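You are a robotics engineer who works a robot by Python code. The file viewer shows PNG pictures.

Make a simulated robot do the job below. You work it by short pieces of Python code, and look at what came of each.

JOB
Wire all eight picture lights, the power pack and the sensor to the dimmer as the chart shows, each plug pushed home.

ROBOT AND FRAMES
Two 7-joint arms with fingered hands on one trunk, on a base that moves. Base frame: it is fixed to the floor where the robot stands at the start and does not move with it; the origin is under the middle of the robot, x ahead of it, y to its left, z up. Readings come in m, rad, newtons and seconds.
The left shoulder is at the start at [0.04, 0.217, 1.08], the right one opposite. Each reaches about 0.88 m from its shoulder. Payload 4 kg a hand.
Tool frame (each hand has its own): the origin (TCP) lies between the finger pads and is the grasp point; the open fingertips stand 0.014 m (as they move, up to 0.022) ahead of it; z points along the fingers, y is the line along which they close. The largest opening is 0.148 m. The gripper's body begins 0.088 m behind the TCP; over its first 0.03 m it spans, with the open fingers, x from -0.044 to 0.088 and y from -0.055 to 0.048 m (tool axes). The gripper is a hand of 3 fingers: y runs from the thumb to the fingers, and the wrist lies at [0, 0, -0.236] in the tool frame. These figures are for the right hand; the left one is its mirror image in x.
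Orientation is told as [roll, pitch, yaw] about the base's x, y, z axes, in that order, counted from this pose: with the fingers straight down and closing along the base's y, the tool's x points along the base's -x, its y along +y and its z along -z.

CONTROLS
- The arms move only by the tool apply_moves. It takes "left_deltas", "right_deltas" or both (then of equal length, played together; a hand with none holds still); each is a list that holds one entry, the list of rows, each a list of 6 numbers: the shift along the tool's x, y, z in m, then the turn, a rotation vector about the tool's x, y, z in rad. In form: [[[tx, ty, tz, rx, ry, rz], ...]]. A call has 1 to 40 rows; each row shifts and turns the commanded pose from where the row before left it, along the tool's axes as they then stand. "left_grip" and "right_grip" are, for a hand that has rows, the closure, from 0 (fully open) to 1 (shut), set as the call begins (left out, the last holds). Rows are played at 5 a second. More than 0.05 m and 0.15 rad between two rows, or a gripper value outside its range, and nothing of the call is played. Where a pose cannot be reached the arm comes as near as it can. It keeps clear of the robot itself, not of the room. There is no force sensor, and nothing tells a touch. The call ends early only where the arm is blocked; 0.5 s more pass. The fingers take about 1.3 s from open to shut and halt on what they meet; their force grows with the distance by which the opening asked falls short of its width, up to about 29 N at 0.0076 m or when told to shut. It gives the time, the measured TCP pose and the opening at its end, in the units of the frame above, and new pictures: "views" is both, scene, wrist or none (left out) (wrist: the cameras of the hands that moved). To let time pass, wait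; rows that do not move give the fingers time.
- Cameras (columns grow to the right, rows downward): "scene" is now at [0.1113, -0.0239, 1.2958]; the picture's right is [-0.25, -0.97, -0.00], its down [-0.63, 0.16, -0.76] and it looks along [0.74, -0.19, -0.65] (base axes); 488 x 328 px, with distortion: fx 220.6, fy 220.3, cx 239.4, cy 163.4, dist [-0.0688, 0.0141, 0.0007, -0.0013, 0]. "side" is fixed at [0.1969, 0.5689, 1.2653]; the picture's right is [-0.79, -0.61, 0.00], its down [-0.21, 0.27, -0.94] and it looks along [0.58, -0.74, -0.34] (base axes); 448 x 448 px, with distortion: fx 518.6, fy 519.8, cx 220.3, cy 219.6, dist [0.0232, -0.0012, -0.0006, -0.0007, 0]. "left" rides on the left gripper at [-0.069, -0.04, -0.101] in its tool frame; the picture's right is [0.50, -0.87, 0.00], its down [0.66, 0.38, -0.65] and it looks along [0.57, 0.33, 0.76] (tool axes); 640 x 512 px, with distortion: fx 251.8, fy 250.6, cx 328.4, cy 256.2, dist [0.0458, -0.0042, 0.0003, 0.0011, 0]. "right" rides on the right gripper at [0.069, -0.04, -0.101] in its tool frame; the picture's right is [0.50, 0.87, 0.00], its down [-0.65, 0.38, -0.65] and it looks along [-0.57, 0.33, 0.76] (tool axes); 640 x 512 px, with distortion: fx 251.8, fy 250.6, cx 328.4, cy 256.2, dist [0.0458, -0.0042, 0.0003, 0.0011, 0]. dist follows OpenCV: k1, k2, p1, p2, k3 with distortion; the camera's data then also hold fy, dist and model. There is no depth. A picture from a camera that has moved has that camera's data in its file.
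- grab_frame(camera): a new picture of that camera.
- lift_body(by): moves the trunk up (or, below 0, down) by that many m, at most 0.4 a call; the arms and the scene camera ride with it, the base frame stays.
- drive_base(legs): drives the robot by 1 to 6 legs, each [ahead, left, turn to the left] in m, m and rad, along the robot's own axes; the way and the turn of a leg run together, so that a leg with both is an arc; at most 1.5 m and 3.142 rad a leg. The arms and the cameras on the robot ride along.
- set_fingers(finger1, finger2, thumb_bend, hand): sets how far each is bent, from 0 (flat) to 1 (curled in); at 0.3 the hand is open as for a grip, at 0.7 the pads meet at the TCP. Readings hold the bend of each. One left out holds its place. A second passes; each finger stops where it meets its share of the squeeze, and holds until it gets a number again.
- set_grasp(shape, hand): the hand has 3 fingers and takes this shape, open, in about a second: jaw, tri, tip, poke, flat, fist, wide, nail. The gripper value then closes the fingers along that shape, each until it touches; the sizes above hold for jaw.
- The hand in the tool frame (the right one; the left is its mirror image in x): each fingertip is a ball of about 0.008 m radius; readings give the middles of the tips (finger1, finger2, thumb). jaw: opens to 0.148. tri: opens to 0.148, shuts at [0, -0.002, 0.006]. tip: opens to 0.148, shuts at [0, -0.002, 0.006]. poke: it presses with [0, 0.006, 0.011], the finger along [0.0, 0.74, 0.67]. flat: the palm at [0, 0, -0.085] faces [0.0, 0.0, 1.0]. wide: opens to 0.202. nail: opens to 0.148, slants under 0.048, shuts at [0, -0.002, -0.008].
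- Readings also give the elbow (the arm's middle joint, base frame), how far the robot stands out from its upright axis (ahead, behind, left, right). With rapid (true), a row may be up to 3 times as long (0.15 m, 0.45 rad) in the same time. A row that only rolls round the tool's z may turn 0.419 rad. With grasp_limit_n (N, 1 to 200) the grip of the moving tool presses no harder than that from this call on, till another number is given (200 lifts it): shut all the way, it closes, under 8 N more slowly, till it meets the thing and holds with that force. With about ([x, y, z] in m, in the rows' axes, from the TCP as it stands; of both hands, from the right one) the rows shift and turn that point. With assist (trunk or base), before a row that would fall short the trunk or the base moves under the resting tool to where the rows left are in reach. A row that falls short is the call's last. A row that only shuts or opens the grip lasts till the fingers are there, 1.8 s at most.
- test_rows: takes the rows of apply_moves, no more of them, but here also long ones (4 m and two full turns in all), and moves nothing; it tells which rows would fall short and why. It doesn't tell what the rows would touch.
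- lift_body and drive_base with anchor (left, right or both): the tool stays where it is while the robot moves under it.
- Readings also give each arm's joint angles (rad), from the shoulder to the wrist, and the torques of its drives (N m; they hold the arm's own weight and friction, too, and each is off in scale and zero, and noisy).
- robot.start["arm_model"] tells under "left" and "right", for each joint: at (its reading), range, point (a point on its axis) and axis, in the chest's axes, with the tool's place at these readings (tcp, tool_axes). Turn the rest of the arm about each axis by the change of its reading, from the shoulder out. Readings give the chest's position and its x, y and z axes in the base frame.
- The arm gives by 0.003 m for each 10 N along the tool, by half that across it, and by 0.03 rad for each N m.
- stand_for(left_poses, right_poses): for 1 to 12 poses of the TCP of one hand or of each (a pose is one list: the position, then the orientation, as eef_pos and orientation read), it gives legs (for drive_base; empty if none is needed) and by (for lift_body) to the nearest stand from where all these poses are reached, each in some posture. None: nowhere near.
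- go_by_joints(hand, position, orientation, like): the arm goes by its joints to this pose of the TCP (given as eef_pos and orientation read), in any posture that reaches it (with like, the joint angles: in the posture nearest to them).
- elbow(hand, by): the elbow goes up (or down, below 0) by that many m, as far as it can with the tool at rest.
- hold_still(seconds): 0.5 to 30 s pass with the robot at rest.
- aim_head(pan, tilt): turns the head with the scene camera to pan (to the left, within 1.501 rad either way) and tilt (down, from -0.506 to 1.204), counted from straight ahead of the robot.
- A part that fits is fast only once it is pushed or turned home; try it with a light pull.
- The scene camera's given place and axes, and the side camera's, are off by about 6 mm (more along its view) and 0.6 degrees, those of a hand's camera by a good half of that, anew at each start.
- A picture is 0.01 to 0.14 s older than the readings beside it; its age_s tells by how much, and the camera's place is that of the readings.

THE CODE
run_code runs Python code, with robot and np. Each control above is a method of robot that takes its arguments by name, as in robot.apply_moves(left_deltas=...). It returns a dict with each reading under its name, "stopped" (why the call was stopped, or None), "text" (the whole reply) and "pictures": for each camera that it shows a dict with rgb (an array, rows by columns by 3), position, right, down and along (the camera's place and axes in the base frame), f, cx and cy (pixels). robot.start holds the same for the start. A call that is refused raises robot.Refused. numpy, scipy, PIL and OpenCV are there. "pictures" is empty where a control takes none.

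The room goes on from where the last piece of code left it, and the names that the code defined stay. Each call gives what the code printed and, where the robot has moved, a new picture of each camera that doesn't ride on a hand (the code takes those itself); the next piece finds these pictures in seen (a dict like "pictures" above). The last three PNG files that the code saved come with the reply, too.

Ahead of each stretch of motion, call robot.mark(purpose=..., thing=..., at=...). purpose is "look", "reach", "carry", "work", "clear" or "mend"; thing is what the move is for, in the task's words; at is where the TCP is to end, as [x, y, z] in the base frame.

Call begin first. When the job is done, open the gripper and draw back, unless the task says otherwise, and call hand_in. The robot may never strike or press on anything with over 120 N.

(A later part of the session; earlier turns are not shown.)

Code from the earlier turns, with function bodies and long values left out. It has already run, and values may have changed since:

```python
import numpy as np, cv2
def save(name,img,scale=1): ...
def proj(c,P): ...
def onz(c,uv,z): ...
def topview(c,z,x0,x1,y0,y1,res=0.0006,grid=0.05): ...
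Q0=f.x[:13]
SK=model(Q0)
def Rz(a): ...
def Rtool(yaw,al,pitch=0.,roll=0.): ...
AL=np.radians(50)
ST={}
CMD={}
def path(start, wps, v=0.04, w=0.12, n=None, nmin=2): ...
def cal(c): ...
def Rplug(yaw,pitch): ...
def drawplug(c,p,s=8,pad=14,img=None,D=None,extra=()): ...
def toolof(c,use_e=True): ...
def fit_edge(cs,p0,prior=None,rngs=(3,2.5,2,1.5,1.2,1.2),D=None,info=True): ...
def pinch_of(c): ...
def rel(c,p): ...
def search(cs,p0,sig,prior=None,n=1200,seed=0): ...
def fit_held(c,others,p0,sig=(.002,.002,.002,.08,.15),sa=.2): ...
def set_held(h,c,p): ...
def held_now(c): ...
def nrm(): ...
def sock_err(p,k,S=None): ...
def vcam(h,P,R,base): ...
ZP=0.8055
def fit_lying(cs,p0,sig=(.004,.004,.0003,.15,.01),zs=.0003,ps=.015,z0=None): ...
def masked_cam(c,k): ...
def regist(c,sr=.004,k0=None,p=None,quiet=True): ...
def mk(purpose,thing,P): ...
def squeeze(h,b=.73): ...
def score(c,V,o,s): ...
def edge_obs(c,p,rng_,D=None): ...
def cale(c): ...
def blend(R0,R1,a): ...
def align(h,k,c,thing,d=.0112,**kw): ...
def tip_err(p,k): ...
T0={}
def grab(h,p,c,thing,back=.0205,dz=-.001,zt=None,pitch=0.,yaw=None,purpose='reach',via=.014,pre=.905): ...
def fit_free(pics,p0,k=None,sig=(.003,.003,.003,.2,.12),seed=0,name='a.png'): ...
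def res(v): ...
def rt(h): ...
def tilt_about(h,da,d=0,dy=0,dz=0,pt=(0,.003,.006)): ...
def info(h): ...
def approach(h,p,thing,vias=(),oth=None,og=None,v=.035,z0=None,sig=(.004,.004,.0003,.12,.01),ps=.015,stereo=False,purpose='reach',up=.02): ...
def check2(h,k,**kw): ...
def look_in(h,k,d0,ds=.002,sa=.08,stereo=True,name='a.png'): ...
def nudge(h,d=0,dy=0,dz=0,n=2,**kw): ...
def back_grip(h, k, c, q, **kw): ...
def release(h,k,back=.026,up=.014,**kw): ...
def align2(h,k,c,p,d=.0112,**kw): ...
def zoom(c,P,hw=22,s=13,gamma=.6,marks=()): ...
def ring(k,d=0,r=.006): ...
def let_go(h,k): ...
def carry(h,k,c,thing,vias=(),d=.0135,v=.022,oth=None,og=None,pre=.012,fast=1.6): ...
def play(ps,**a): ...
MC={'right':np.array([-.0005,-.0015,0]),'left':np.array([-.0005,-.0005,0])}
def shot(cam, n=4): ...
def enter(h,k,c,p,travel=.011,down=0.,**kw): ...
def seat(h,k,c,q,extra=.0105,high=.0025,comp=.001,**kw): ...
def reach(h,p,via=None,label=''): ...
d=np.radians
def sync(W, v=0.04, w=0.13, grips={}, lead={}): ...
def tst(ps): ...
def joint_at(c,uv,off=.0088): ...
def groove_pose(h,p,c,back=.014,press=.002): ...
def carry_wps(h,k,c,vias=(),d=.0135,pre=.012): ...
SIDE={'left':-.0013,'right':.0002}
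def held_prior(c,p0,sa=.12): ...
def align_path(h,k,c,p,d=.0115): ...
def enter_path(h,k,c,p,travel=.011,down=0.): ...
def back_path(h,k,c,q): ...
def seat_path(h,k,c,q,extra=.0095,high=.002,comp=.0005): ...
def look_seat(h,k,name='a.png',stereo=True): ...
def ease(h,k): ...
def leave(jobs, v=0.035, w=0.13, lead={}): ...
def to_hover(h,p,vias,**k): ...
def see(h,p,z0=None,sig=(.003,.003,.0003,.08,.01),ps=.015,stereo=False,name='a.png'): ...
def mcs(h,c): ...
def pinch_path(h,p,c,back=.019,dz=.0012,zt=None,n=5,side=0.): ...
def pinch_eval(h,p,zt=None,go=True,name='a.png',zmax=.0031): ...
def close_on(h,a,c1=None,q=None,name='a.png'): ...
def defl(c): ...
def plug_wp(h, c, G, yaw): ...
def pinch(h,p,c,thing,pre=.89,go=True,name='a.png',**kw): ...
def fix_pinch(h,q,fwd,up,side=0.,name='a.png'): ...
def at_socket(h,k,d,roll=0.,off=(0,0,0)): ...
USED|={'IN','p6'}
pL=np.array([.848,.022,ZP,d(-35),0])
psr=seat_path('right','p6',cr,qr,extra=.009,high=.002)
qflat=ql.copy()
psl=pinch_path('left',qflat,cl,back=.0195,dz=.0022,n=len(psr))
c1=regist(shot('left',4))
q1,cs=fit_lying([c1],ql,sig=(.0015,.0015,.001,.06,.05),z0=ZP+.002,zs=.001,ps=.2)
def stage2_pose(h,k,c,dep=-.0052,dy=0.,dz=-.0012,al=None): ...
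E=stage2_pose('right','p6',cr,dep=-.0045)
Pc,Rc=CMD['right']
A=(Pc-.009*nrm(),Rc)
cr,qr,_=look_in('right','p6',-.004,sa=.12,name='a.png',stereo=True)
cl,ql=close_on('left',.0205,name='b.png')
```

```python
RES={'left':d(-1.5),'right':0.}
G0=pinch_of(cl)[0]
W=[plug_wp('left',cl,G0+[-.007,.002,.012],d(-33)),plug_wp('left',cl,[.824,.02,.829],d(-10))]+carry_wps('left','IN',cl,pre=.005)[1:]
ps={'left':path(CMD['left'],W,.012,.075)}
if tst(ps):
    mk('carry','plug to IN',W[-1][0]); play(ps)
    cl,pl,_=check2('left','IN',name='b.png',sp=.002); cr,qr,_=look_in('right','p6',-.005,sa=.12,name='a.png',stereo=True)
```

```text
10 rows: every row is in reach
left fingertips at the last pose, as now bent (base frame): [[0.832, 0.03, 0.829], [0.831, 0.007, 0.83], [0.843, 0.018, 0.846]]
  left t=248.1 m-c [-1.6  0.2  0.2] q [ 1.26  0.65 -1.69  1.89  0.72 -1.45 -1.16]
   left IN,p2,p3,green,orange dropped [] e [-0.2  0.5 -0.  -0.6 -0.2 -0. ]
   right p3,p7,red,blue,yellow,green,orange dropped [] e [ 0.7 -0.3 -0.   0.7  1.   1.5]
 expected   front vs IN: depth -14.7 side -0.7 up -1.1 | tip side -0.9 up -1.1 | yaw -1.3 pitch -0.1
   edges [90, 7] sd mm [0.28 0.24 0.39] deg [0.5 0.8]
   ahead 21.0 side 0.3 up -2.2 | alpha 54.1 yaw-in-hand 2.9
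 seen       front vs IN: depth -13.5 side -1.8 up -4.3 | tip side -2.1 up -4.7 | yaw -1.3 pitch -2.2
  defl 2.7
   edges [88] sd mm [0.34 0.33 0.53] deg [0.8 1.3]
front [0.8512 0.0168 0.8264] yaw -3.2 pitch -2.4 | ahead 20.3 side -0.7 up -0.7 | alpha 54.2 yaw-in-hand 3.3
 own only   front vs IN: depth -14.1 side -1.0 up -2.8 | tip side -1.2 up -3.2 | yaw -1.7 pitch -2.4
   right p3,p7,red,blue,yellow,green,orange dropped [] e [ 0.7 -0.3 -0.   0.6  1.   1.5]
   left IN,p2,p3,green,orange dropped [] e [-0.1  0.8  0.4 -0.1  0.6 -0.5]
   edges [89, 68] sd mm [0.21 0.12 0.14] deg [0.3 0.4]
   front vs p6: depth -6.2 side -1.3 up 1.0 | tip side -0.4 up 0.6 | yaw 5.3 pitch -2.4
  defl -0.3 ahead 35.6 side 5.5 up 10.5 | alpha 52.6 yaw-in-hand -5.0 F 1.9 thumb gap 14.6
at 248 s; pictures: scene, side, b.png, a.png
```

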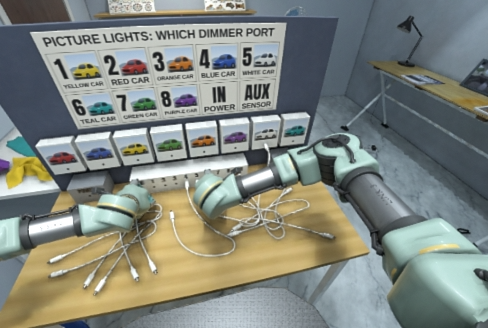

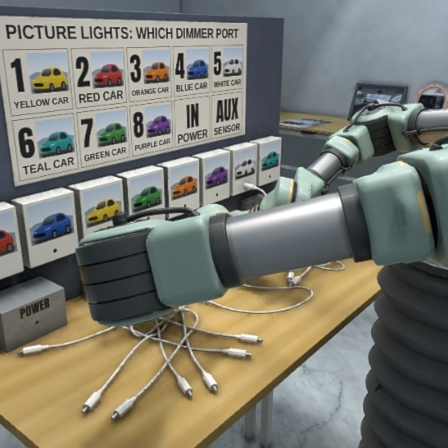

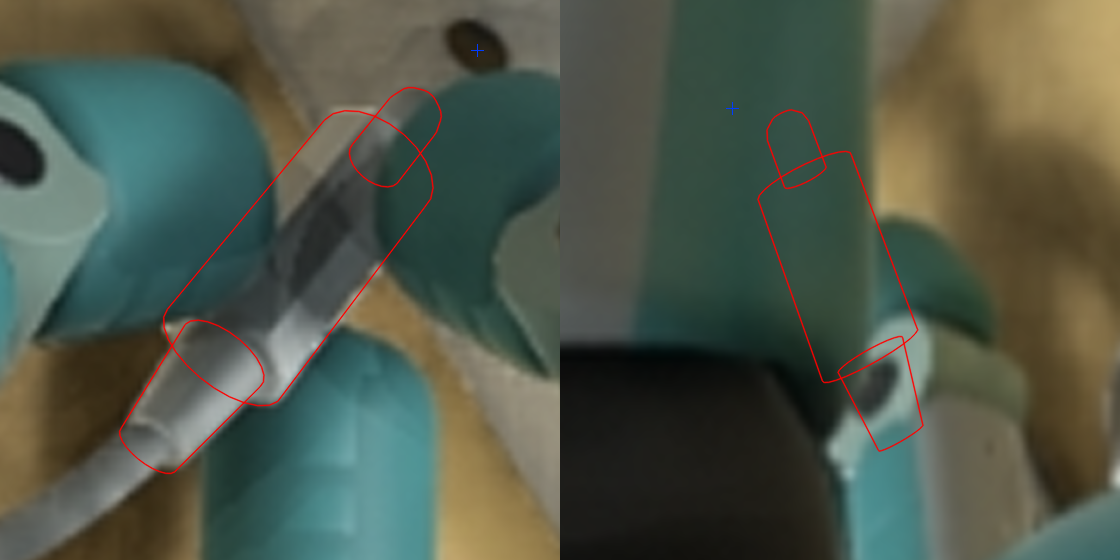

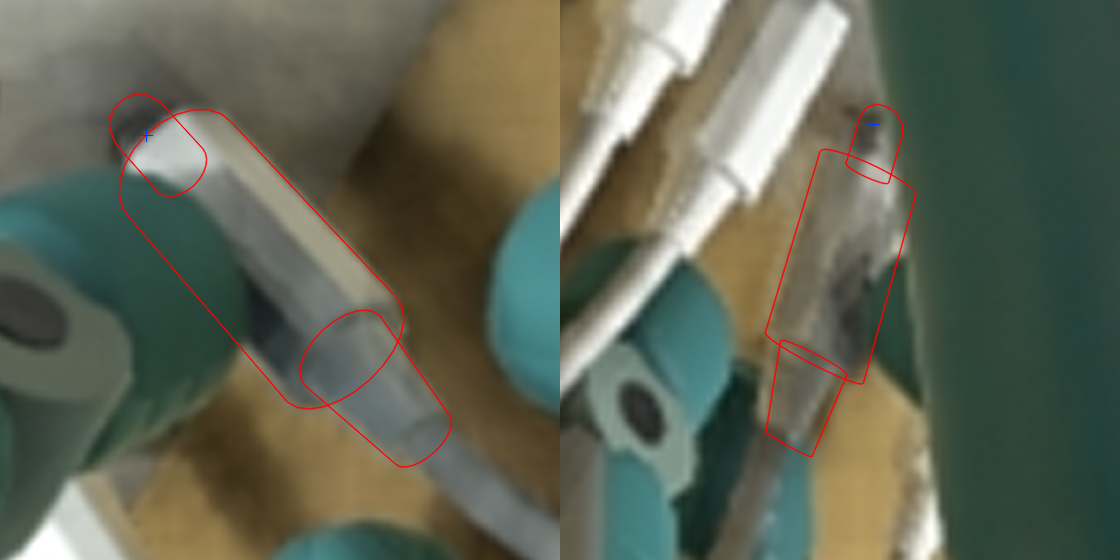

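```python
code='''
TX={'left':-.0009,'right':.00045}
def held_prior(c,p0,sa=.12):
    G,R=pinch_of(c); h=c['cam']; s0=.5*SIDE[h]+.5*(TX[h]-c['tips'][:2,0].mean())
    def pr(v):
        X=Rplug(v[3],v[4])[:,0]; d=v[:3]-G; a=d@X; e=d-a*X; up=np.cross(R[:,0],X)
        return np.array([(e@R[:,0]-s0)/.0004,(e@up+.003)/.0018,(a-.0205)/.003,(v[3]-p0[3])/sa,(v[4]-p0[4])/sa])
    return pr
def relief(q,k): return Rz(Q0[3]).T@(q[:3]-.033*Rplug(q[3],q[4])[:,0]-SK[k])
def pinch_pt(h,c,k): Pt,Rt=toolof(c); return Rz(Q0[3]).T@(Pt+Rt@[TX[h],.0022,.005]-SK[k])
def stage2_err(h,k,c,q):
    e=relief(q,k)+[-.0005,0,.003]-pinch_pt(h,c,k); print('  relief',np.round(relief(q,k)*1e3,1),'hand should move',np.round(e*1e3,1)); return e
def seat_path(h,k,c,q,extra=.009,comp=None):
    r=relief(q,k); g=pinch_pt(h,c,k); B=Rz(Q0[3]); comp={'left':.0003,'right':.001}[h] if comp is None else comp
    Pc,Rc=CMD[h]; T0[h]=np.array(ST[h+'_joint torques']); dz=np.clip(.0025-g[2],-.75*r[2]-.001,-.75*r[2]+.001)
    A=Pc+B@[max(0,r[0]+.002-g[0])+.0005,-g[1]*.9,dz]; E=A+B@[0,0,comp]; E=E+nrm()*((-.031-g[0])+extra-(A-Pc)@nrm())
    return [(Pc+(A-Pc)*.6,Rc),(A,Rc)]+[(A+(E-A)*a,Rc) for a in(.15,.4,.65,.87,1.)]
def shift_path(h,e,n=2): Pc,Rc=CMD[h]; return path(CMD[h],[(Pc+Rz(Q0[3])@e,Rc)],n=n)
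'''
exec(code); open('lib.py','a').write(code)
pl,_=fit_held(cl,[],pl,sig=(.0015,.0015,.0015,.04,.04),sa=.04); sock_err(pl,'IN')
e=stage2_err('right','p6',cr,qr)
ps={'right':shift_path('right',e,3),'left':path(CMD['left'],[align_path('left','IN',cl,pl,.0118)[-1]],n=3)}
mk('work','line up with the relief in port 6 and with IN',ps['right'][-1][0]); play(ps)
def own(h,k,p0=None,name='a.png',save_=True):
    c=shot(h,5); pe=held_now(c); regist(c,k0=k,p=pe); pe=held_now(c); pr=held_prior(c,pe,.05); cs=[masked_cam(c,k)]
    q=search(cs,pe,(.0015,.0015,.0015,.05,.05),pr); q=fit_edge(cs,q,pr,rngs=(1.5,1.2,1.2)); print('  ',rel(c,q),'defl',defl(c)); sock_err(q,k); set_held(h,c,q)
    save(name,np.hstack([drawplug(cs[0],q,pad=14,extra=[SK[k]]),cv2.resize(zoom(c,q[:3],24,12,marks=[ring(k,0,.0036)]),(560,560))])); return c,q
cl,pl=own('left','IN',name='b.png'); cr,qr,_=look_in('right','p6',-.006,sa=.12,name='a.png'); e=stage2_err('right','p6',cr,qr)
```

```text
edges [90] sd mm [0.33 0.31 0.51] deg [0.8 1.2]
front [0.851  0.017  0.8267] yaw -3.5 pitch -2.8 | ahead 20.0 side -1.0 up -0.3 | alpha 54.6 yaw-in-hand 3.6
   front vs IN: depth -14.4 side -0.8 up -2.5 | tip side -1.1 up -2.9 | yaw -2.1 pitch -2.8
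  relief [-39.   -4.3   2.4] hand should move [-2.  -4.7  6.8]
  right t=249.2 m-c [-1.2 -2.3  0.8] q [ 1.42  0.35 -1.89  1.8   0.9  -1.6  -0.86]
  left t=249.2 m-c [-0.6  1.3  0.7] q [ 1.24  0.65 -1.68  1.89  0.65 -1.47 -1.12]
   left p2,p3,yellow,green,orange dropped ['IN'] e [ 1.5 -0.3  1.2 -0.5  0.5  0.7]
   edges [81] sd mm [0.36 0.33 0.49] deg [0.9 1.4]
   ahead 20.0 side -1.1 up -0.6 | alpha 56.1 yaw-in-hand 3.1 defl 2.9
   front vs IN: depth -10.4 side 0.5 up -1.0 | tip side 0.3 up -1.3 | yaw -0.9 pitch -1.3
   right p3,p7,red,blue,yellow,green,orange dropped [] e [-0.2 -0.1  1.7 -1.7 -0.5  0. ]
   left p2,p3,yellow,green,orange dropped ['IN'] e [ 1.5 -0.3  1.2 -0.5  0.5  0.7]
   edges [88, 66] sd mm [0.19 0.13 0.17] deg [0.4 0.5]
   front vs p6: depth -5.9 side -0.8 up 0.2 | tip side 0.1 up -0.3 | yaw 5.5 pitch -3.1
  defl -0.2 ahead 38.7 side 0.8 up 3.7 | alpha 53.3 yaw-in-hand -5.2 F 1.7 thumb gap 16.8
  relief [-38.7  -4.    2. ] hand should move [ 0.4  0.3 -0.1]
at 249 s; pictures: scene, side, b.png, a.png
```

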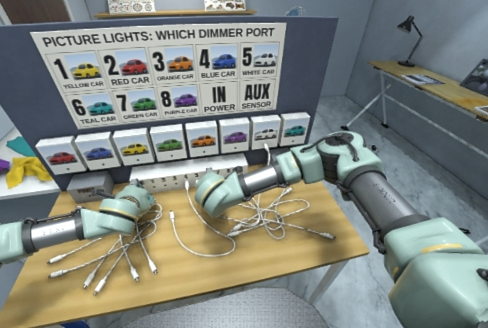

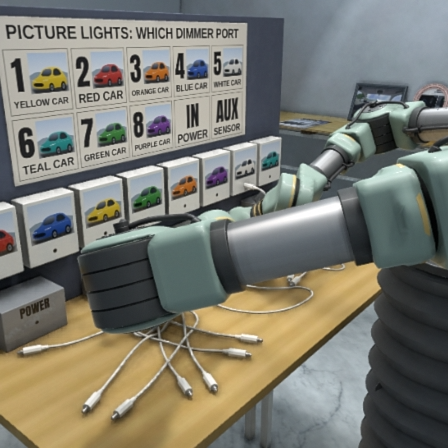

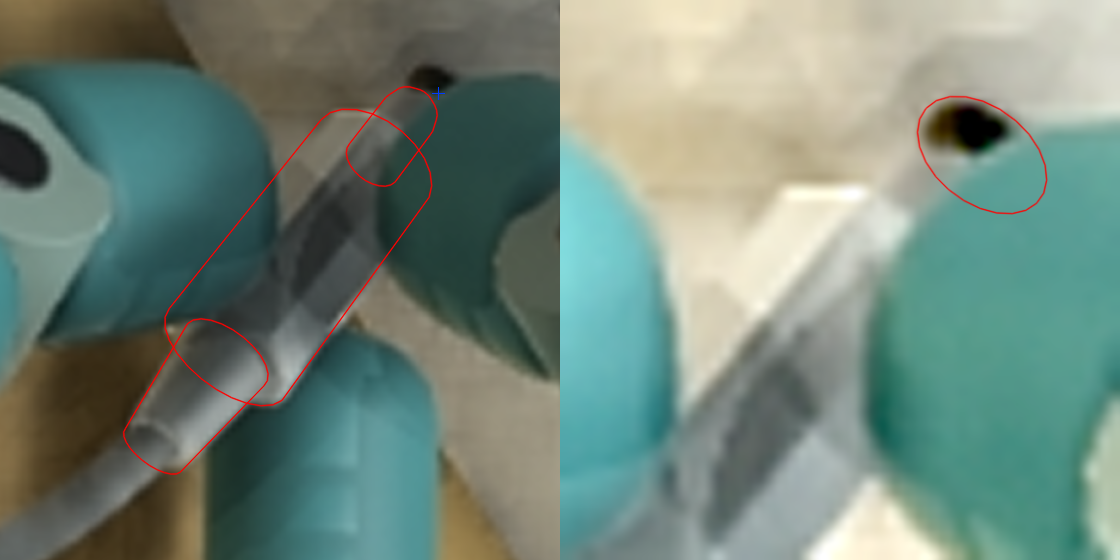

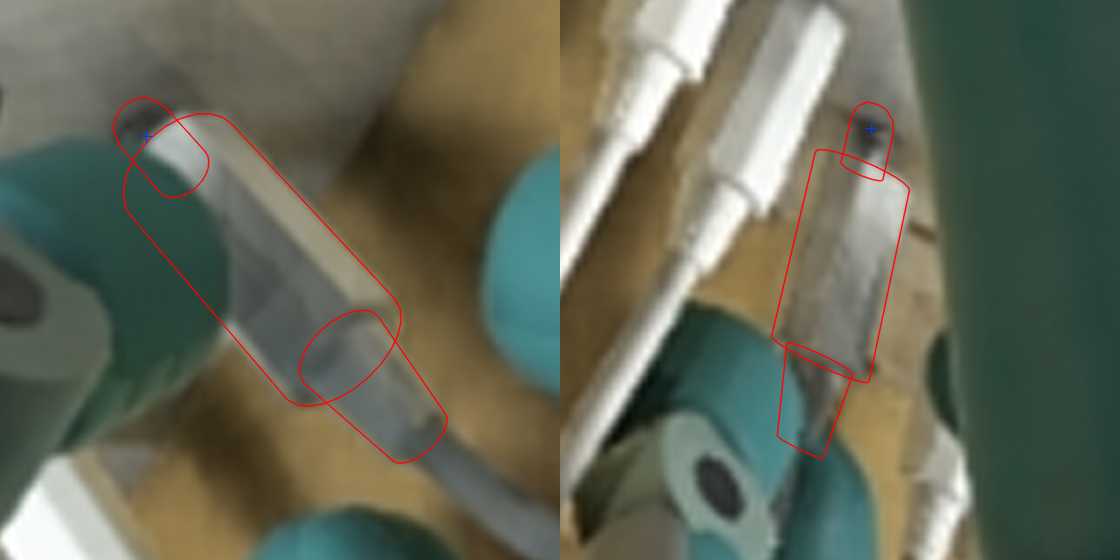

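```python
def pad(ps):
    N=max(len(p) for p in ps.values()); return {h:p+[p[-1]]*(N-len(p)) for h,p in ps.items()}
psr=seat_path('right','p6',cr,qr); psl=enter_path('left','IN',cl,pl,travel=.009,down=.0008)
mk('work','push the plug home in port 6; start the plug into IN',psr[-1][0]); squeeze('right'); play(pad({'right':psr,'left':psl})); USED.add('IN')
cr,qr,_=look_seat('right','p6','a.png'); cl,ql,_=look_in('left','IN',-.0056,name='b.png',stereo=False)
```

```text
tips [[8.2, 2.1, 5.1], [-7.8, 3.7, 5.2], [-0.2, -19.6, 6.2]]
  right t=252.6 m-c [-8.2 -1.4 -3.3] q [ 1.42  0.33 -1.89  1.74  0.9  -1.54 -0.91]
  left t=252.6 m-c [-4.1  0.9  0.9] q [ 1.24  0.64 -1.69  1.86  0.61 -1.43 -1.14]
   right p3,p7,red,blue,yellow,green,orange dropped [] e [ 0.5 -0.5 -0.3 -1.8  0.1 -0.5]
   left p2,p3,yellow,green,orange dropped [] e [-0.  -1.   0.4 -0.3  0.8 -0.3]
   edges [32, 31] sd mm [0.99 0.2  0.21] deg [1.  1.1]
   front vs p6: depth 0.4 side 0.3 up 0.3 | tip side 0.9 up -0.1 | yaw 4.1 pitch -2.5
  defl 4.9 ahead 30.3 side 1.6 up -1.1 | alpha 52.0 yaw-in-hand -3.7 F 17.3 thumb gap 6.9
   r [9.  6.9] t [3.8 3. ] z [4.4 3.7] pinch [-29.9  -0.3   2.7]
   left p2,p3,yellow,green,orange dropped [] e [-0.  -1.   0.4 -0.4  0.8 -0.3]
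   edges [81] sd mm [0.52 0.29 0.38] deg [1.6 2.5]
   front vs IN: depth -5.3 side 0.1 up -0.4 | tip side 0.0 up 0.1 | yaw -0.7 pitch 2.7
  defl 1.8 ahead 19.3 side 0.0 up -0.5 | alpha 53.2 yaw-in-hand 2.3 F 5.0 thumb gap 5.8
at 253 s; pictures: scene, side, a.png, b.png
```

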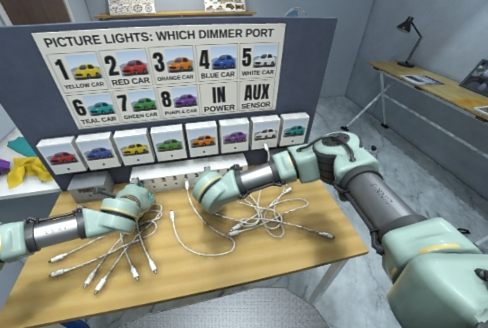

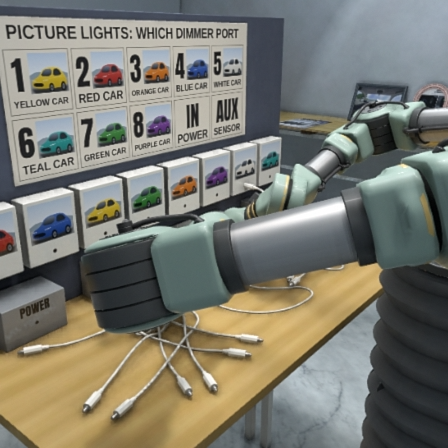

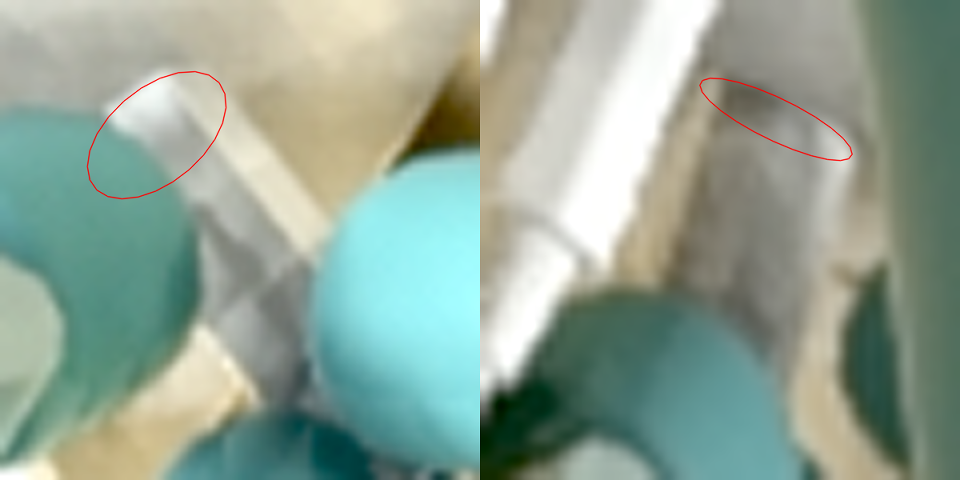

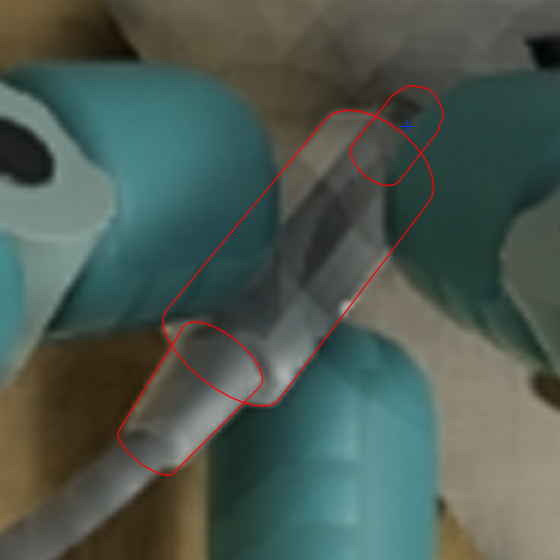

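```python
sc=shot('scene',10); sd=shot('side',6)
save('a.png',topview(cal(sc),ZP,.49,.9,-.62,.0,res=.0005))
save('b.png',np.hstack([cl['rgb'],cr['rgb']]))
for P,yw in(([.80,-.195,.86],0),([.79,-.19,.87],15),([.78,-.20,.88],25),([.77,-.22,.89],35)):
    v=vcam('right',P,Rtool(np.radians(yw),AL),cr); print(P,yw,np.round(proj(v,SK['IN']-.02*nrm())))
```

```text
[0.8, -0.195, 0.86] 0 [234. 336.]
[0.79, -0.19, 0.87] 15 [227. 279.]
[0.78, -0.2, 0.88] 25 [224. 243.]
[0.77, -0.22, 0.89] 35 [220. 207.]
at 253 s; pictures: a.png, b.png
```

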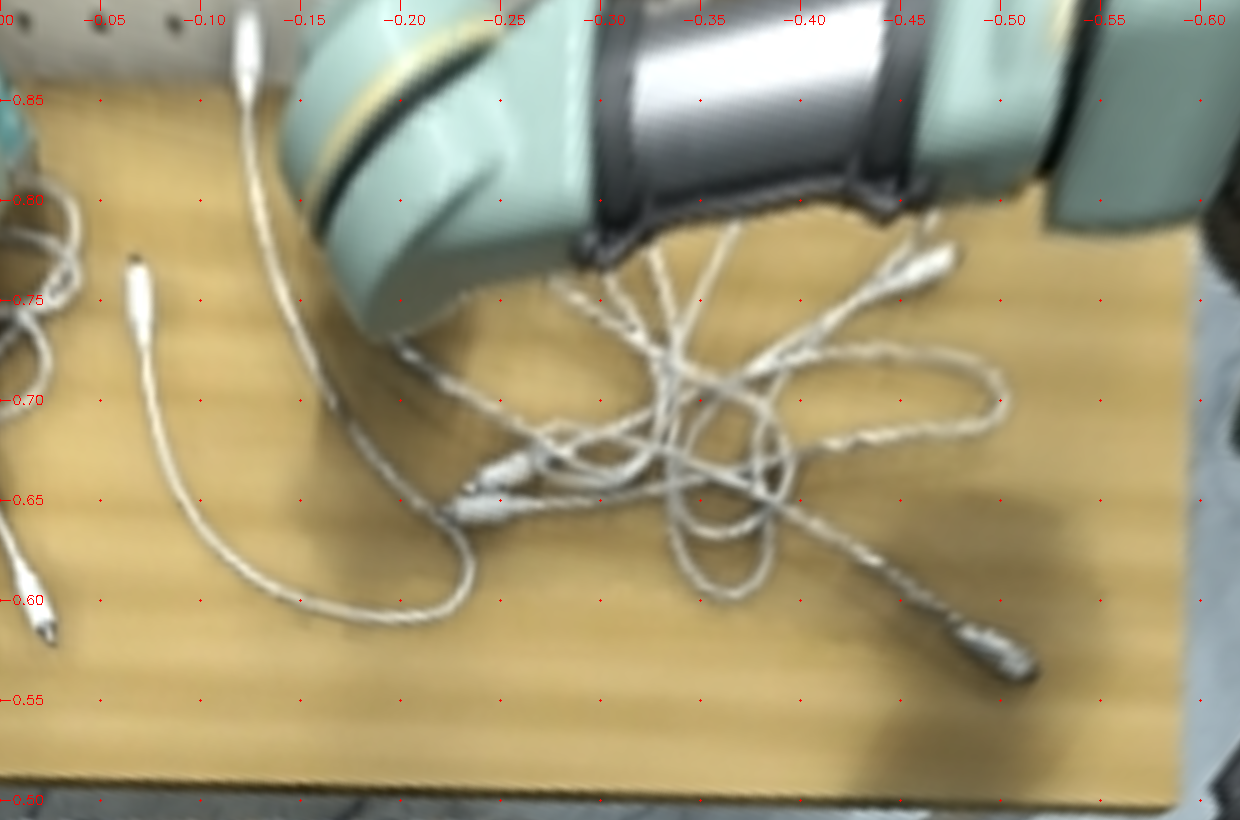

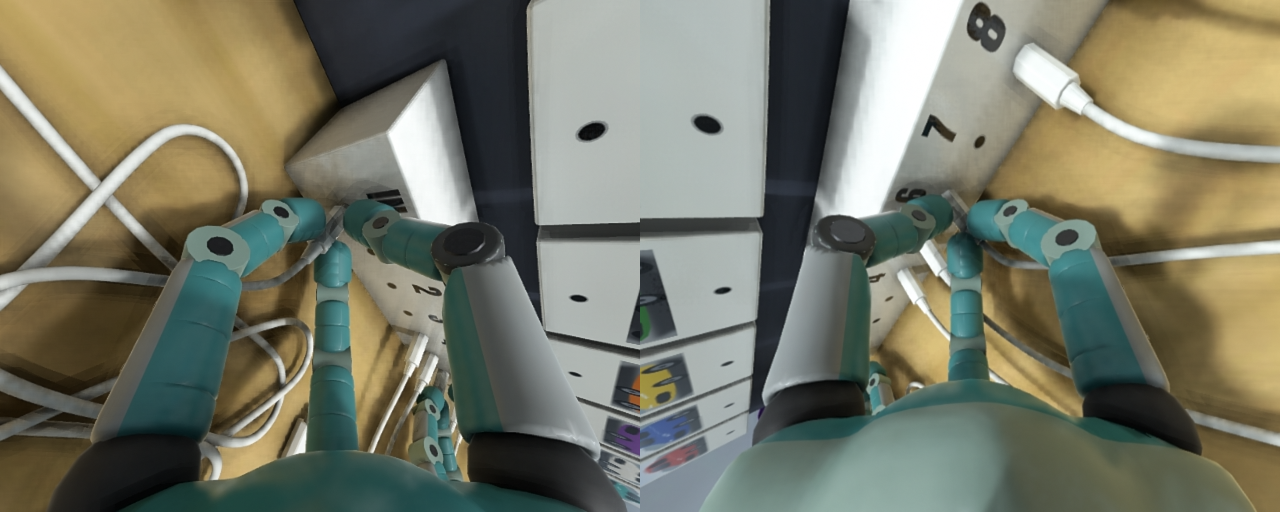

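```python
via=(np.array([.745,-.225,.885]),Rtool(d(45),AL))
psr=leave({'right':('p6',[via])},v=.03,w=.12)['right']
ql[:3]=SK['IN']-.0053*nrm()
E=stage2_pose('left','IN',cl,dy=.0015,dz=.0005,al=d(54)); Pc,Rc=CMD['left']; A=(Pc-.005*nrm(),Rc); psl=[A,A]+path(A,[E],n=4)
ps=pad({'right':psr,'left':psl})
if tst(ps):
    mk('reach','plug for port 7; grip behind the shoulder of the plug in IN',via[0]); play(ps,right_grip=.8,left_grip=.84,grasp_limit_n=200)
    cl,ql,os_=look_in('left','IN',-.0053,sa=.12,name='a.png'); e=stage2_err('left','IN',cl,ql); save('b.png',os_[0]['rgb'],1.5)
```

```text
12 rows: every row is in reach
left fingertips at the last pose, as now bent (base frame): [[0.826, 0.03, 0.828], [0.825, 0.007, 0.828], [0.837, 0.018, 0.846]]
right fingertips at the last pose, as now bent (base frame): [[0.752, -0.232, 0.881], [0.74, -0.22, 0.881], [0.757, -0.215, 0.896]]
  right t=256.3 m-c [-0.9 -3.2 -0.9] q [ 1.66  0.76 -2.08  2.07  0.65 -0.62 -1.78]
  left t=256.3 m-c [0.6 0.2 0.3] q [ 1.24  0.66 -1.69  1.92  0.65 -1.45 -1.15]
   left p2,p3,green,orange dropped ['p1'] e [ 0.6 -1.2  1.  -0.5 -0.  -0.4]
   right p1,p2,p3,p7,red,blue,yellow dropped [] e [ 0.3 -0.6  0.2  0.7  1.4  0.6]
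   edges [104, 58] sd mm [0.21 0.12 0.17] deg [0.4 0.7]
   front vs IN: depth -5.6 side 1.0 up -0.5 | tip side 0.1 up -0.1 | yaw -5.3 pitch 2.6
  defl 0.5 ahead 36.6 side -6.6 up 2.9 | alpha 51.4 yaw-in-hand 5.7 F -0.2 thumb gap 17.2
  relief [-38.5   4.   -2. ] hand should move [ 0.2  5.1 -0.1]
at 256 s; pictures: scene, side, a.png, b.png
```

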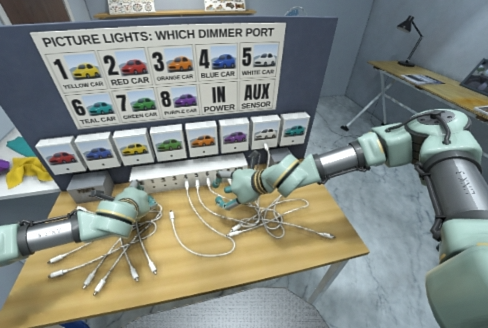

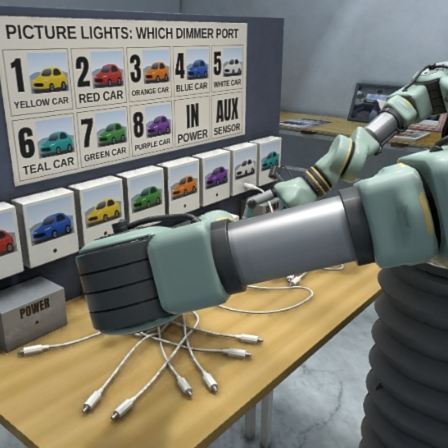

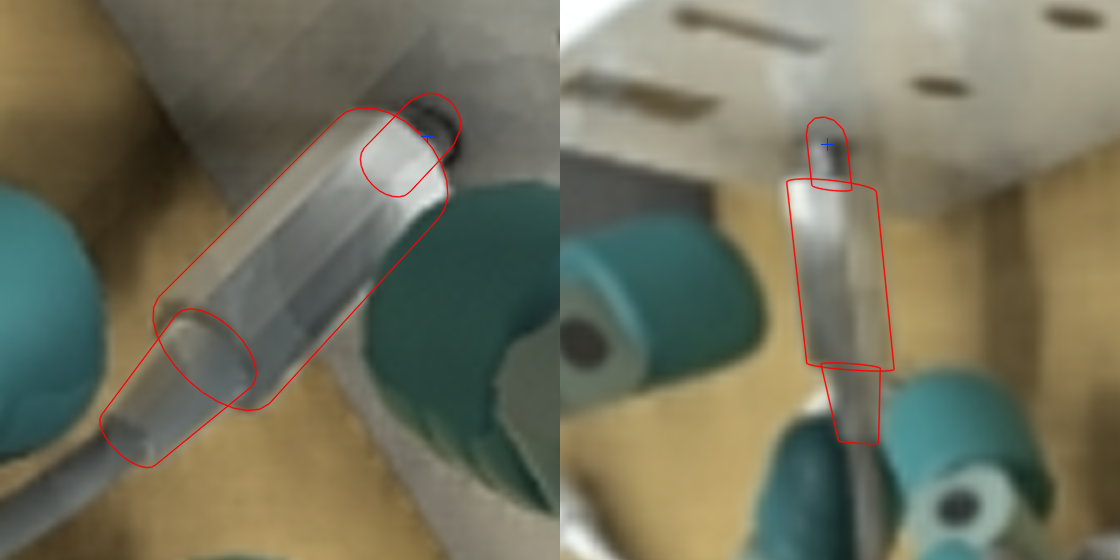

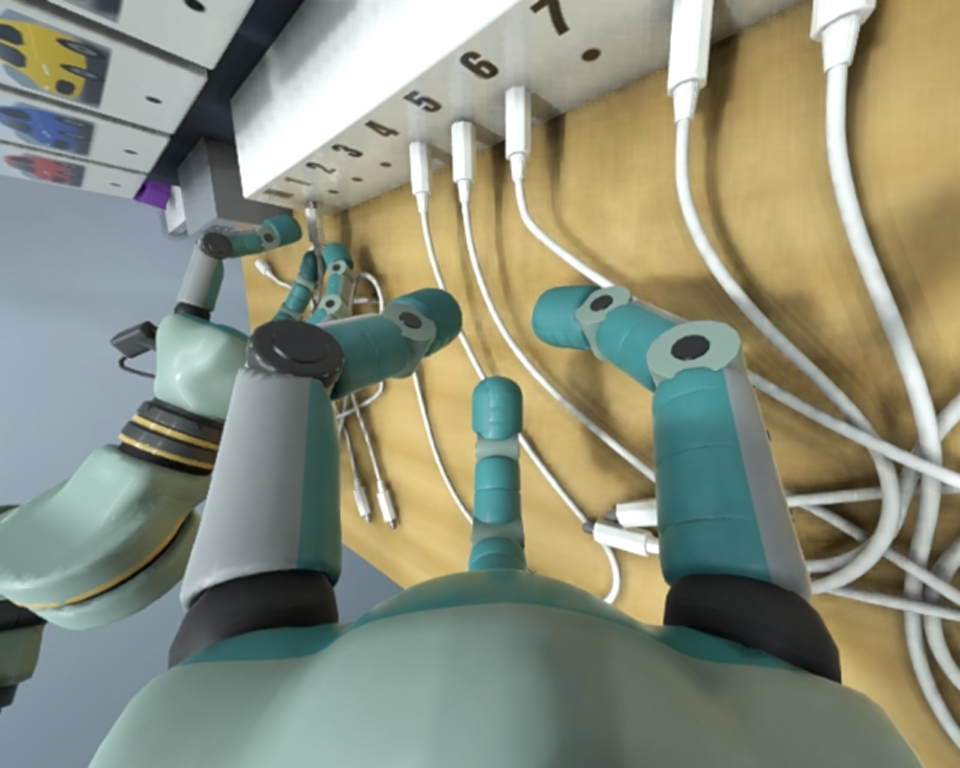

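```python
cr=regist(shot('right',8))
def depth_of(pics,k):
    cs=[masked_cam(x,None) for x in pics]; B=Rz(Q0[3])
    pr=lambda v:np.r_[(B.T@(v[:3]-SK[k]))/[.003,.0002,.0002],(v[3]-Q0[3])/.012,v[4]/.012]
    q=search(cs,np.r_[SK[k],Q0[3],0],(.0015,.0003,.0003,.01,.01),pr,n=600); q=fit_edge(cs,q,pr,rngs=(1.5,1.2,1.2),info=False); sock_err(q,k); return drawplug(cs[0],q,pad=8)
save('a.png',np.hstack([depth_of([cr],k) for k in('p4','p5','p6')]),.75)
pN,cs=fit_lying([cr,sc],[.645,-.231,ZP,d(92),0],sig=(.003,.003,.0003,.1,.01))
pF,cs2=fit_lying([cr,sc],[.657,-.238,ZP,d(118),0],sig=(.003,.003,.0003,.1,.01))
save('b.png',np.hstack([drawplug(cs[0],pN,pad=25),drawplug(cs2[0],pF,pad=25)]))
```

```text
right p1,p2,p3,p7,red,blue,yellow dropped [] e [ 0.2 -0.5  0.2  0.7  1.4  0.6]
   front vs p4: depth 0.1 side 0.1 up 0.2 | tip side 0.1 up 0.1 | yaw -0.1 pitch -0.2
   front vs p5: depth -1.5 side 0.1 up 0.1 | tip side 0.0 up 0.0 | yaw -0.3 pitch -0.3
   front vs p6: depth 0.1 side 0.0 up -0.1 | tip side -0.0 up -0.1 | yaw -0.3 pitch -0.1
   edges [119, 50] sd mm [0.19 0.2  0.29] deg [0.5 0.7]
front [ 0.6445 -0.2272  0.8057] yaw 95.1 pitch 0.2
   edges [76, 45] sd mm [0.21 0.22 0.31] deg [0.6 0.8]
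front [ 0.6578 -0.2404  0.8055] yaw 112.4 pitch -0.3
at 256 s; pictures: a.png, b.png
```

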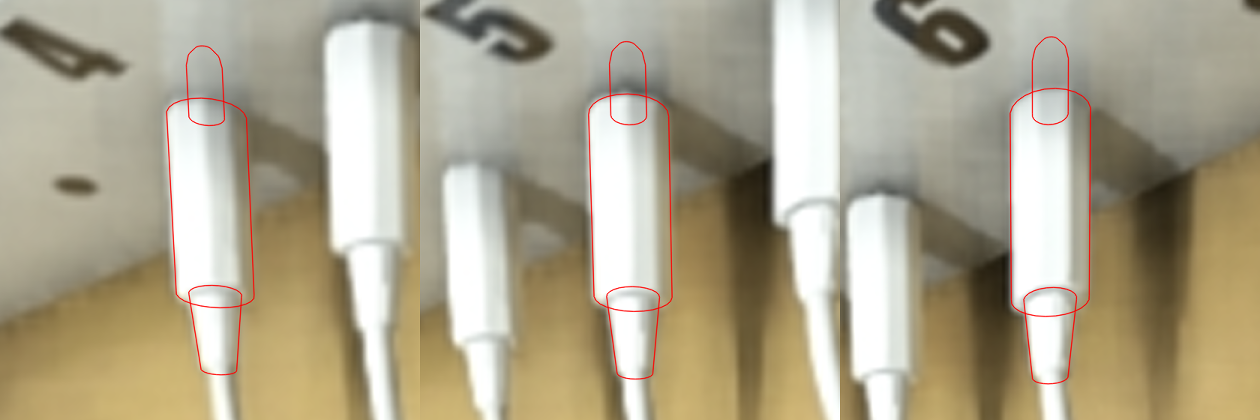

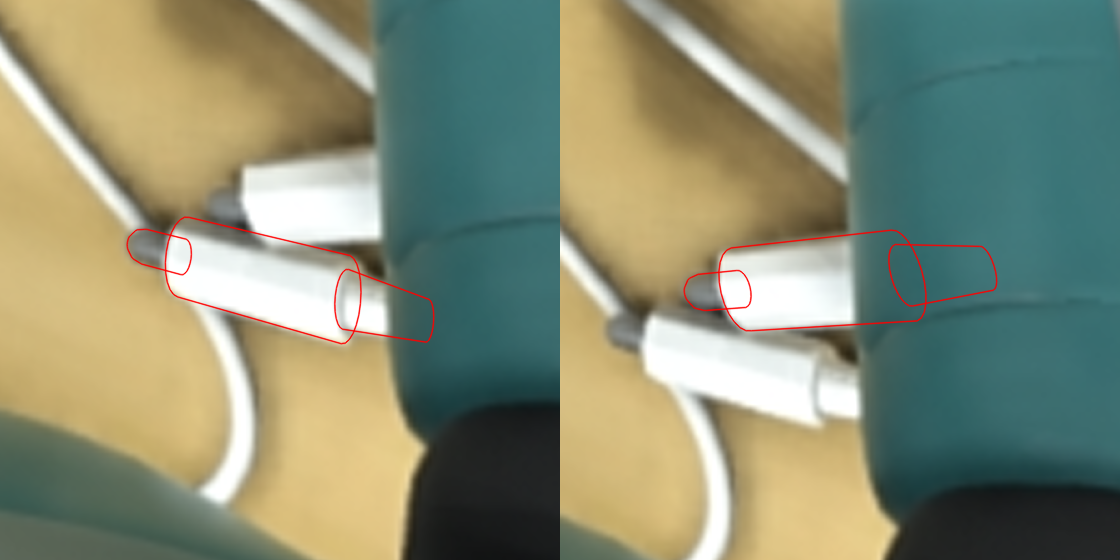

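```python
WR=to_hover('right',pN,[([.69,-.25,.875],.5)],up=.026,bk=.012)
psr=path(CMD['right'],WR,.03,.075); print(len(psr))
psl=shift_path('left',e,2)
if tst(pad({'right':psr,'left':psl})):
    mk('reach','plug for port 7; push the plug home in IN',WR[-1][0]); play(pad({'right':psr,'left':psl}))
    cl,ql2,_=look_in('left','IN',-.0056,sa=.12,name=None,stereo=False); e=stage2_err('left','IN',cl,ql)
    cr,qN=see('right',pN,name='b.png',z0=ZP,ps=.06)
    save('c.png',topview(cale(cr),ZP,.56,.78,-.46,-.18,res=.0003,grid=.02))
```

```text
14
14 rows: every row is in reach
left fingertips at the last pose, as now bent (base frame): [[0.823, 0.04, 0.825], [0.822, 0.005, 0.825], [0.84, 0.023, 0.849]]
right fingertips at the last pose, as now bent (base frame): [[0.667, -0.262, 0.828], [0.628, -0.266, 0.827], [0.645, -0.242, 0.854]]
  right t=259.5 m-c [-0.7 -2.9  0.3] q [ 1.83  0.7  -2.54  1.81 -0.1   0.57 -2.21]
  left t=259.5 m-c [-0.3 -0.1  1.1] q [ 1.24  0.68 -1.69  1.92  0.65 -1.44 -1.16]
   left p2,p3,yellow,green,orange dropped ['p1'] e [ 0.7 -1.5  0.7 -0.4 -0.1 -0.8]
   edges [97] sd mm [0.54 0.28 0.4 ] deg [1.2 2. ]
   front vs IN: depth -5.8 side 0.9 up -0.5 | tip side -0.0 up -0.1 | yaw -5.4 pitch 2.6
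  defl 0.4 ahead 36.3 side -1.3 up 2.9 | alpha 51.4 yaw-in-hand 5.8 F -0.1 thumb gap 16.6
  relief [-38.5   4.   -2. ] hand should move [-0.4 -0.1 -0.1]
   right  dropped [] e [0. 0. 0. 0. 0. 0.]
   edges [101] sd mm [0.59 0.68 1.04] deg [0.7 1.3]
front [ 0.6461 -0.2277  0.806 ] yaw 95.0 pitch 0.8
at 260 s; pictures: scene, side, b.png, c.png
```

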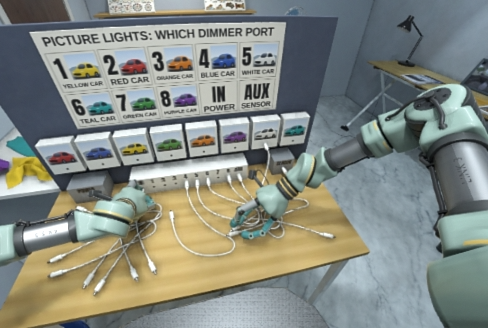

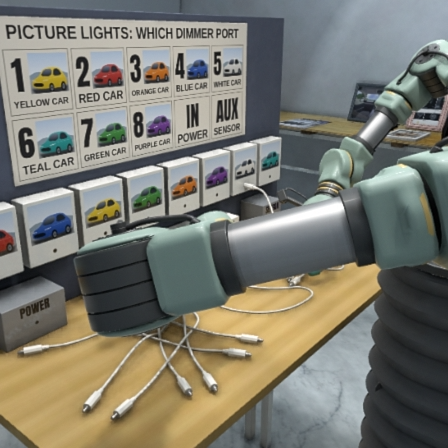

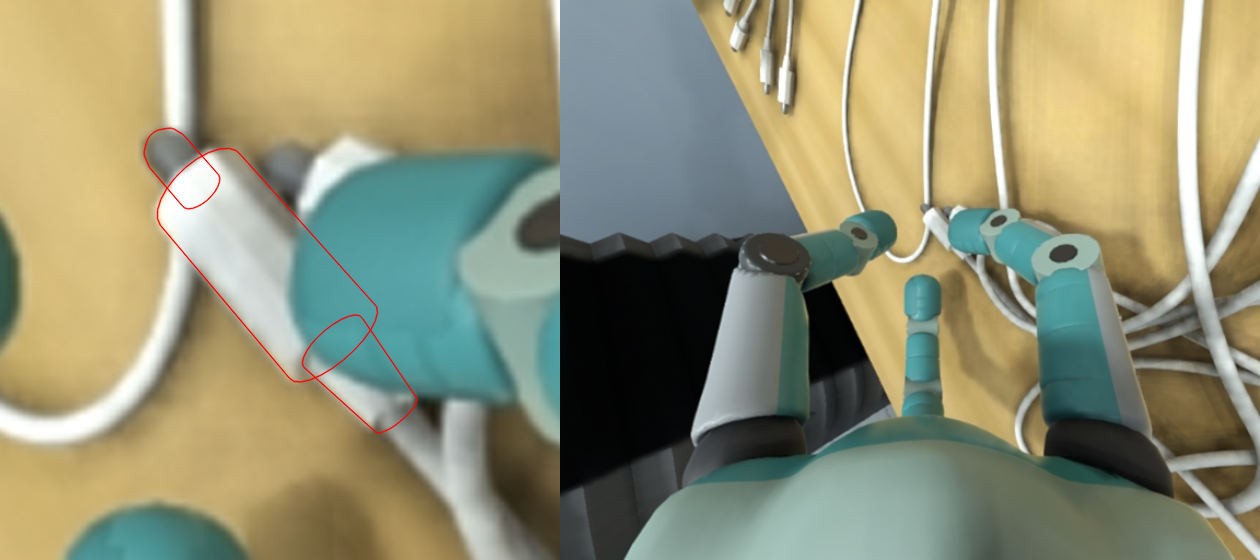

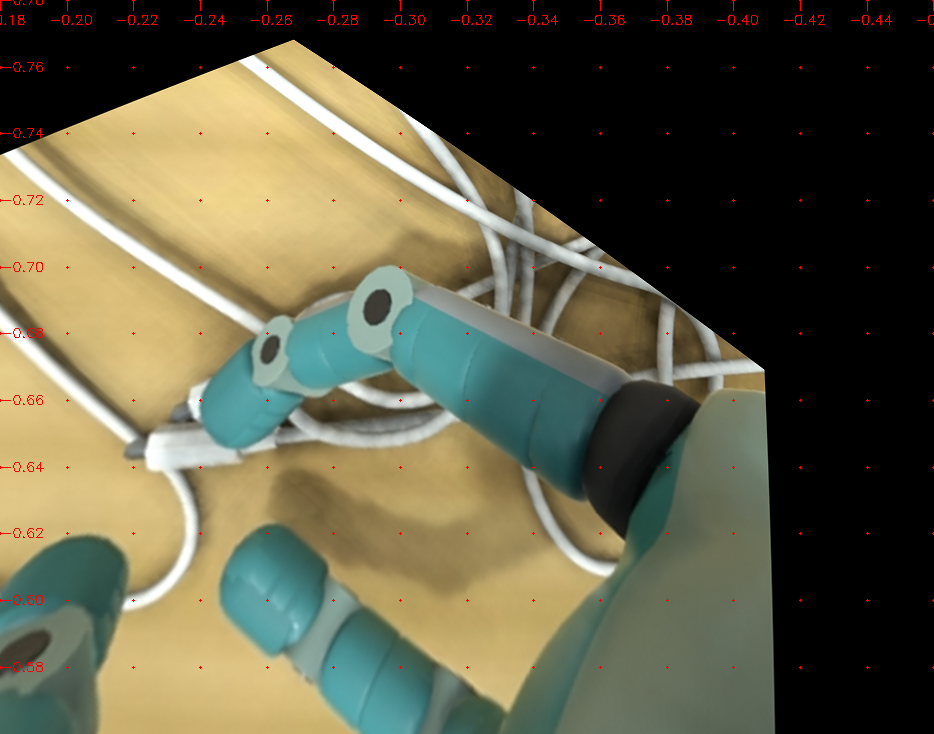

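```python
qN[2]=ZP+.001; Gp=groove_pose('right',qN,cr,back=.012,press=.001); Gp=(Gp[0]+[-.001,0,0],Gp[1])
psl=seat_path('left','IN',cl,ql); psr=path(CMD['right'],[(Gp[0]+[0,0,.012],Gp[1]),Gp],n=len(psl))
mk('work','push the plug home in IN; slide the port 7 plug clear',psl[-1][0]); squeeze('left'); play({'right':psr,'left':psl},right_grip=.96)
cl,ql,_=look_seat('left','IN','a.png',stereo=False)
cr=regist(shot('right',3)); print(defl(cr),rt('right'),pinch_of(cr)[0]-qN[:3]); save('b.png',drawplug(cale(cr),qN,pad=40))
```

```text
tips [[-6.4, 1.2, 3.8], [10.8, 0.8, 5.0], [-0.2, -20.3, 5.9]]
  right t=262.9 m-c [-1.7 -2.1 -0.4] q [ 1.7   0.72 -2.38  1.78 -0.32  0.52 -1.98]
  left t=262.9 m-c [-7.  -0.8 -2.3] q [ 1.25  0.65 -1.7   1.86  0.66 -1.39 -1.19]
   left p2,p3,green,orange dropped [] e [ 0.8  0.2  0.4 -1.8  0.5 -0.4]
   edges [43] sd mm [0.91 0.28 0.4 ] deg [2.1 3.2]
   front vs IN: depth -1.7 side -0.1 up -0.1 | tip side -0.2 up 0.4 | yaw -0.7 pitch 3.4
  defl 6.1 ahead 26.1 side -0.6 up -3.8 | alpha 50.0 yaw-in-hand 0.6 F 16.4 thumb gap 6.9
   r [8.6 7.2] t [6.  4.1] z [4.4 4.5] pinch [-27.9  -0.4   2.2]
   right  dropped [] e [0. 0. 0. 0. 0. 0.]
-0.1 r [10.   9.7] t [1.5 0.3] z [4.6 6.3] [-0.0014 -0.0125  0.0102]
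at 263 s; pictures: scene, side, a.png, b.png
```

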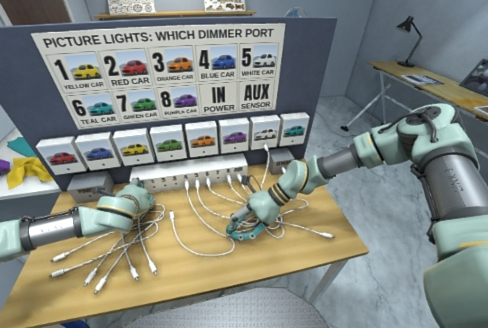

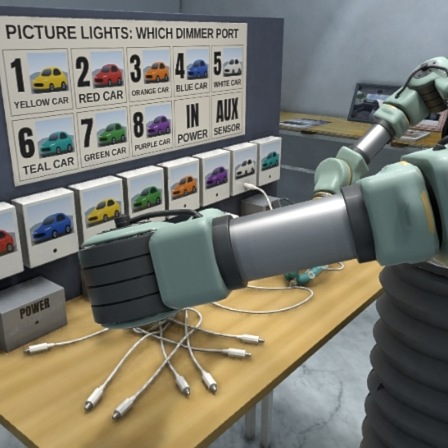

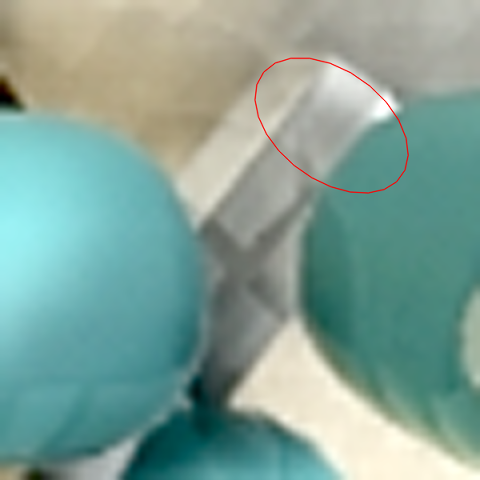

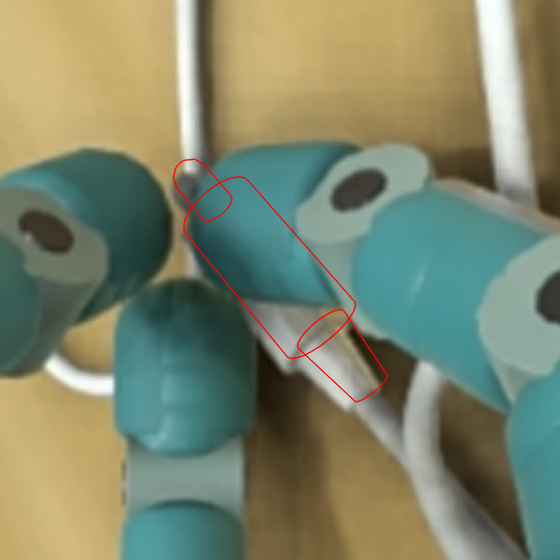

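```python
sd=shot('side',8); sc=shot('scene',8)
G=onz(cal(sd),[31,348.5],ZP); print(G)
pL,cs=fit_lying([sd],np.r_[G[:2],ZP,d(68),0],sig=(.004,.004,.0003,.12,.01)); save('c.png',drawplug(cs[0],pL,pad=12),.6)
Pc,Rc=CMD['right']; sh=np.array([-.036,-.018,0])
psr=path(CMD['right'],[(Pc+[0,-.001,-.0028],Rc),(Pc+[-.008,-.012,-.0035],Rc),(Pc+sh+[0,0,-.0035],Rc)],v=.006)
psl=leave({'left':('IN',to_hover('left',pL,[([.80,.09,.872],.45)]))},v=.03,w=.13)['left']
ps=pad({'right':psr,'left':psl}); tst(ps)
```

```text
[0.8448 0.2141 0.8055]
   edges [61] sd mm [0.64 0.42 0.36] deg [1.9 0.8]
front [0.8438 0.2179 0.8055] yaw 62.5 pitch 0.0
13 rows: every row is in reach
left fingertips at the last pose, as now bent (base frame): [[0.818, 0.194, 0.834], [0.834, 0.185, 0.833], [0.834, 0.201, 0.847]]
right fingertips at the last pose, as now bent (base frame): [[0.62, -0.257, 0.814], [0.602, -0.259, 0.813], [0.611, -0.248, 0.825]]
at 263 s; pictures: scene, side, c.png
```

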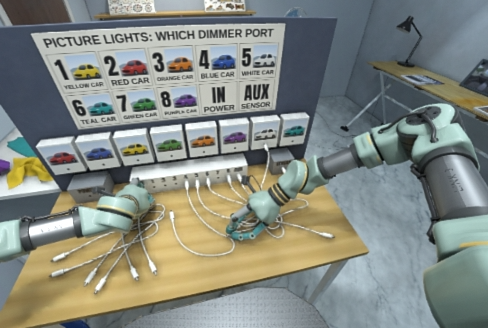

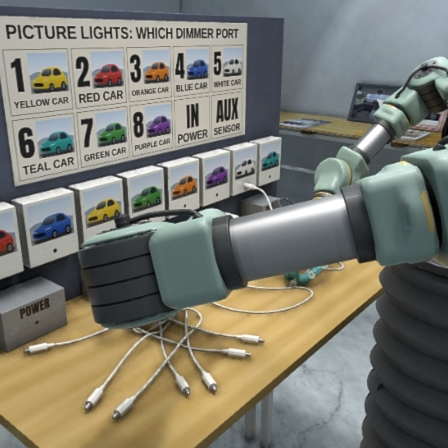

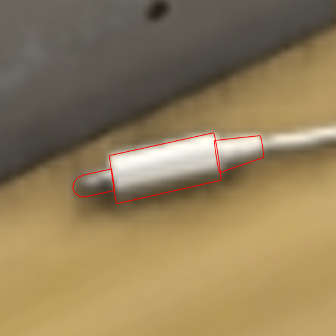

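```python
pN2=qN.copy(); pN2[:3]+=sh; pN2[2]=ZP
mk('reach','plug for the power pack; slide the port 7 plug clear',ps['left'][-1][0])
n=len(psr); play({h:p[:n] for h,p in ps.items()},left_grip=.8)
Pc,Rc=CMD['right']; E=Pc+[0,0,.010]-.008*Rz(pN2[3])[:,0]; rest=ps['left'][n:] or [CMD['left']]
play(pad({'left':rest,'right':path(CMD['right'],[(Pc+[0,0,.006],Rc),(E,Rc)],n=3)}),right_grip=.82)
cl,ql=see('left',pL,name='a.png'); cr,qr=see('right',pN2,sig=(.004,.004,.0003,.15,.01),name='b.png')
```

```text
right t=265.4 m-c [-0.2 -1.3 -0.1] q [ 1.68  0.82 -2.37  1.91 -0.48  0.46 -1.87]
  left t=265.4 m-c [-1.2  0.7 -0.5] q [ 1.22  0.6  -1.51  1.77  1.28 -2.31 -0.38]
  left t=266.8 m-c [1.3 1.1 0.3] q [ 1.21  0.52 -1.48  1.44  1.32 -2.31 -0.32]
  right t=266.8 m-c [ 0.6 -1.   1.5] q [ 1.69  0.87 -2.33  1.92 -0.58  0.51 -1.79]
   left POWER dropped [] e [ 1.  -1.1 -0.1  0.8  0.8 -0.2]
   edges [121] sd mm [0.27 0.16 0.29] deg [0.4 0.6]
front [0.8439 0.2179 0.8055] yaw 62.0 pitch -0.2
   right  dropped [] e [0. 0. 0. 0. 0. 0.]
   edges [101] sd mm [0.23 0.24 0.32] deg [0.3 0.7]
front [ 0.606  -0.2429  0.8056] yaw 115.7 pitch 0.0
at 268 s; pictures: scene, side, a.png, b.png
```

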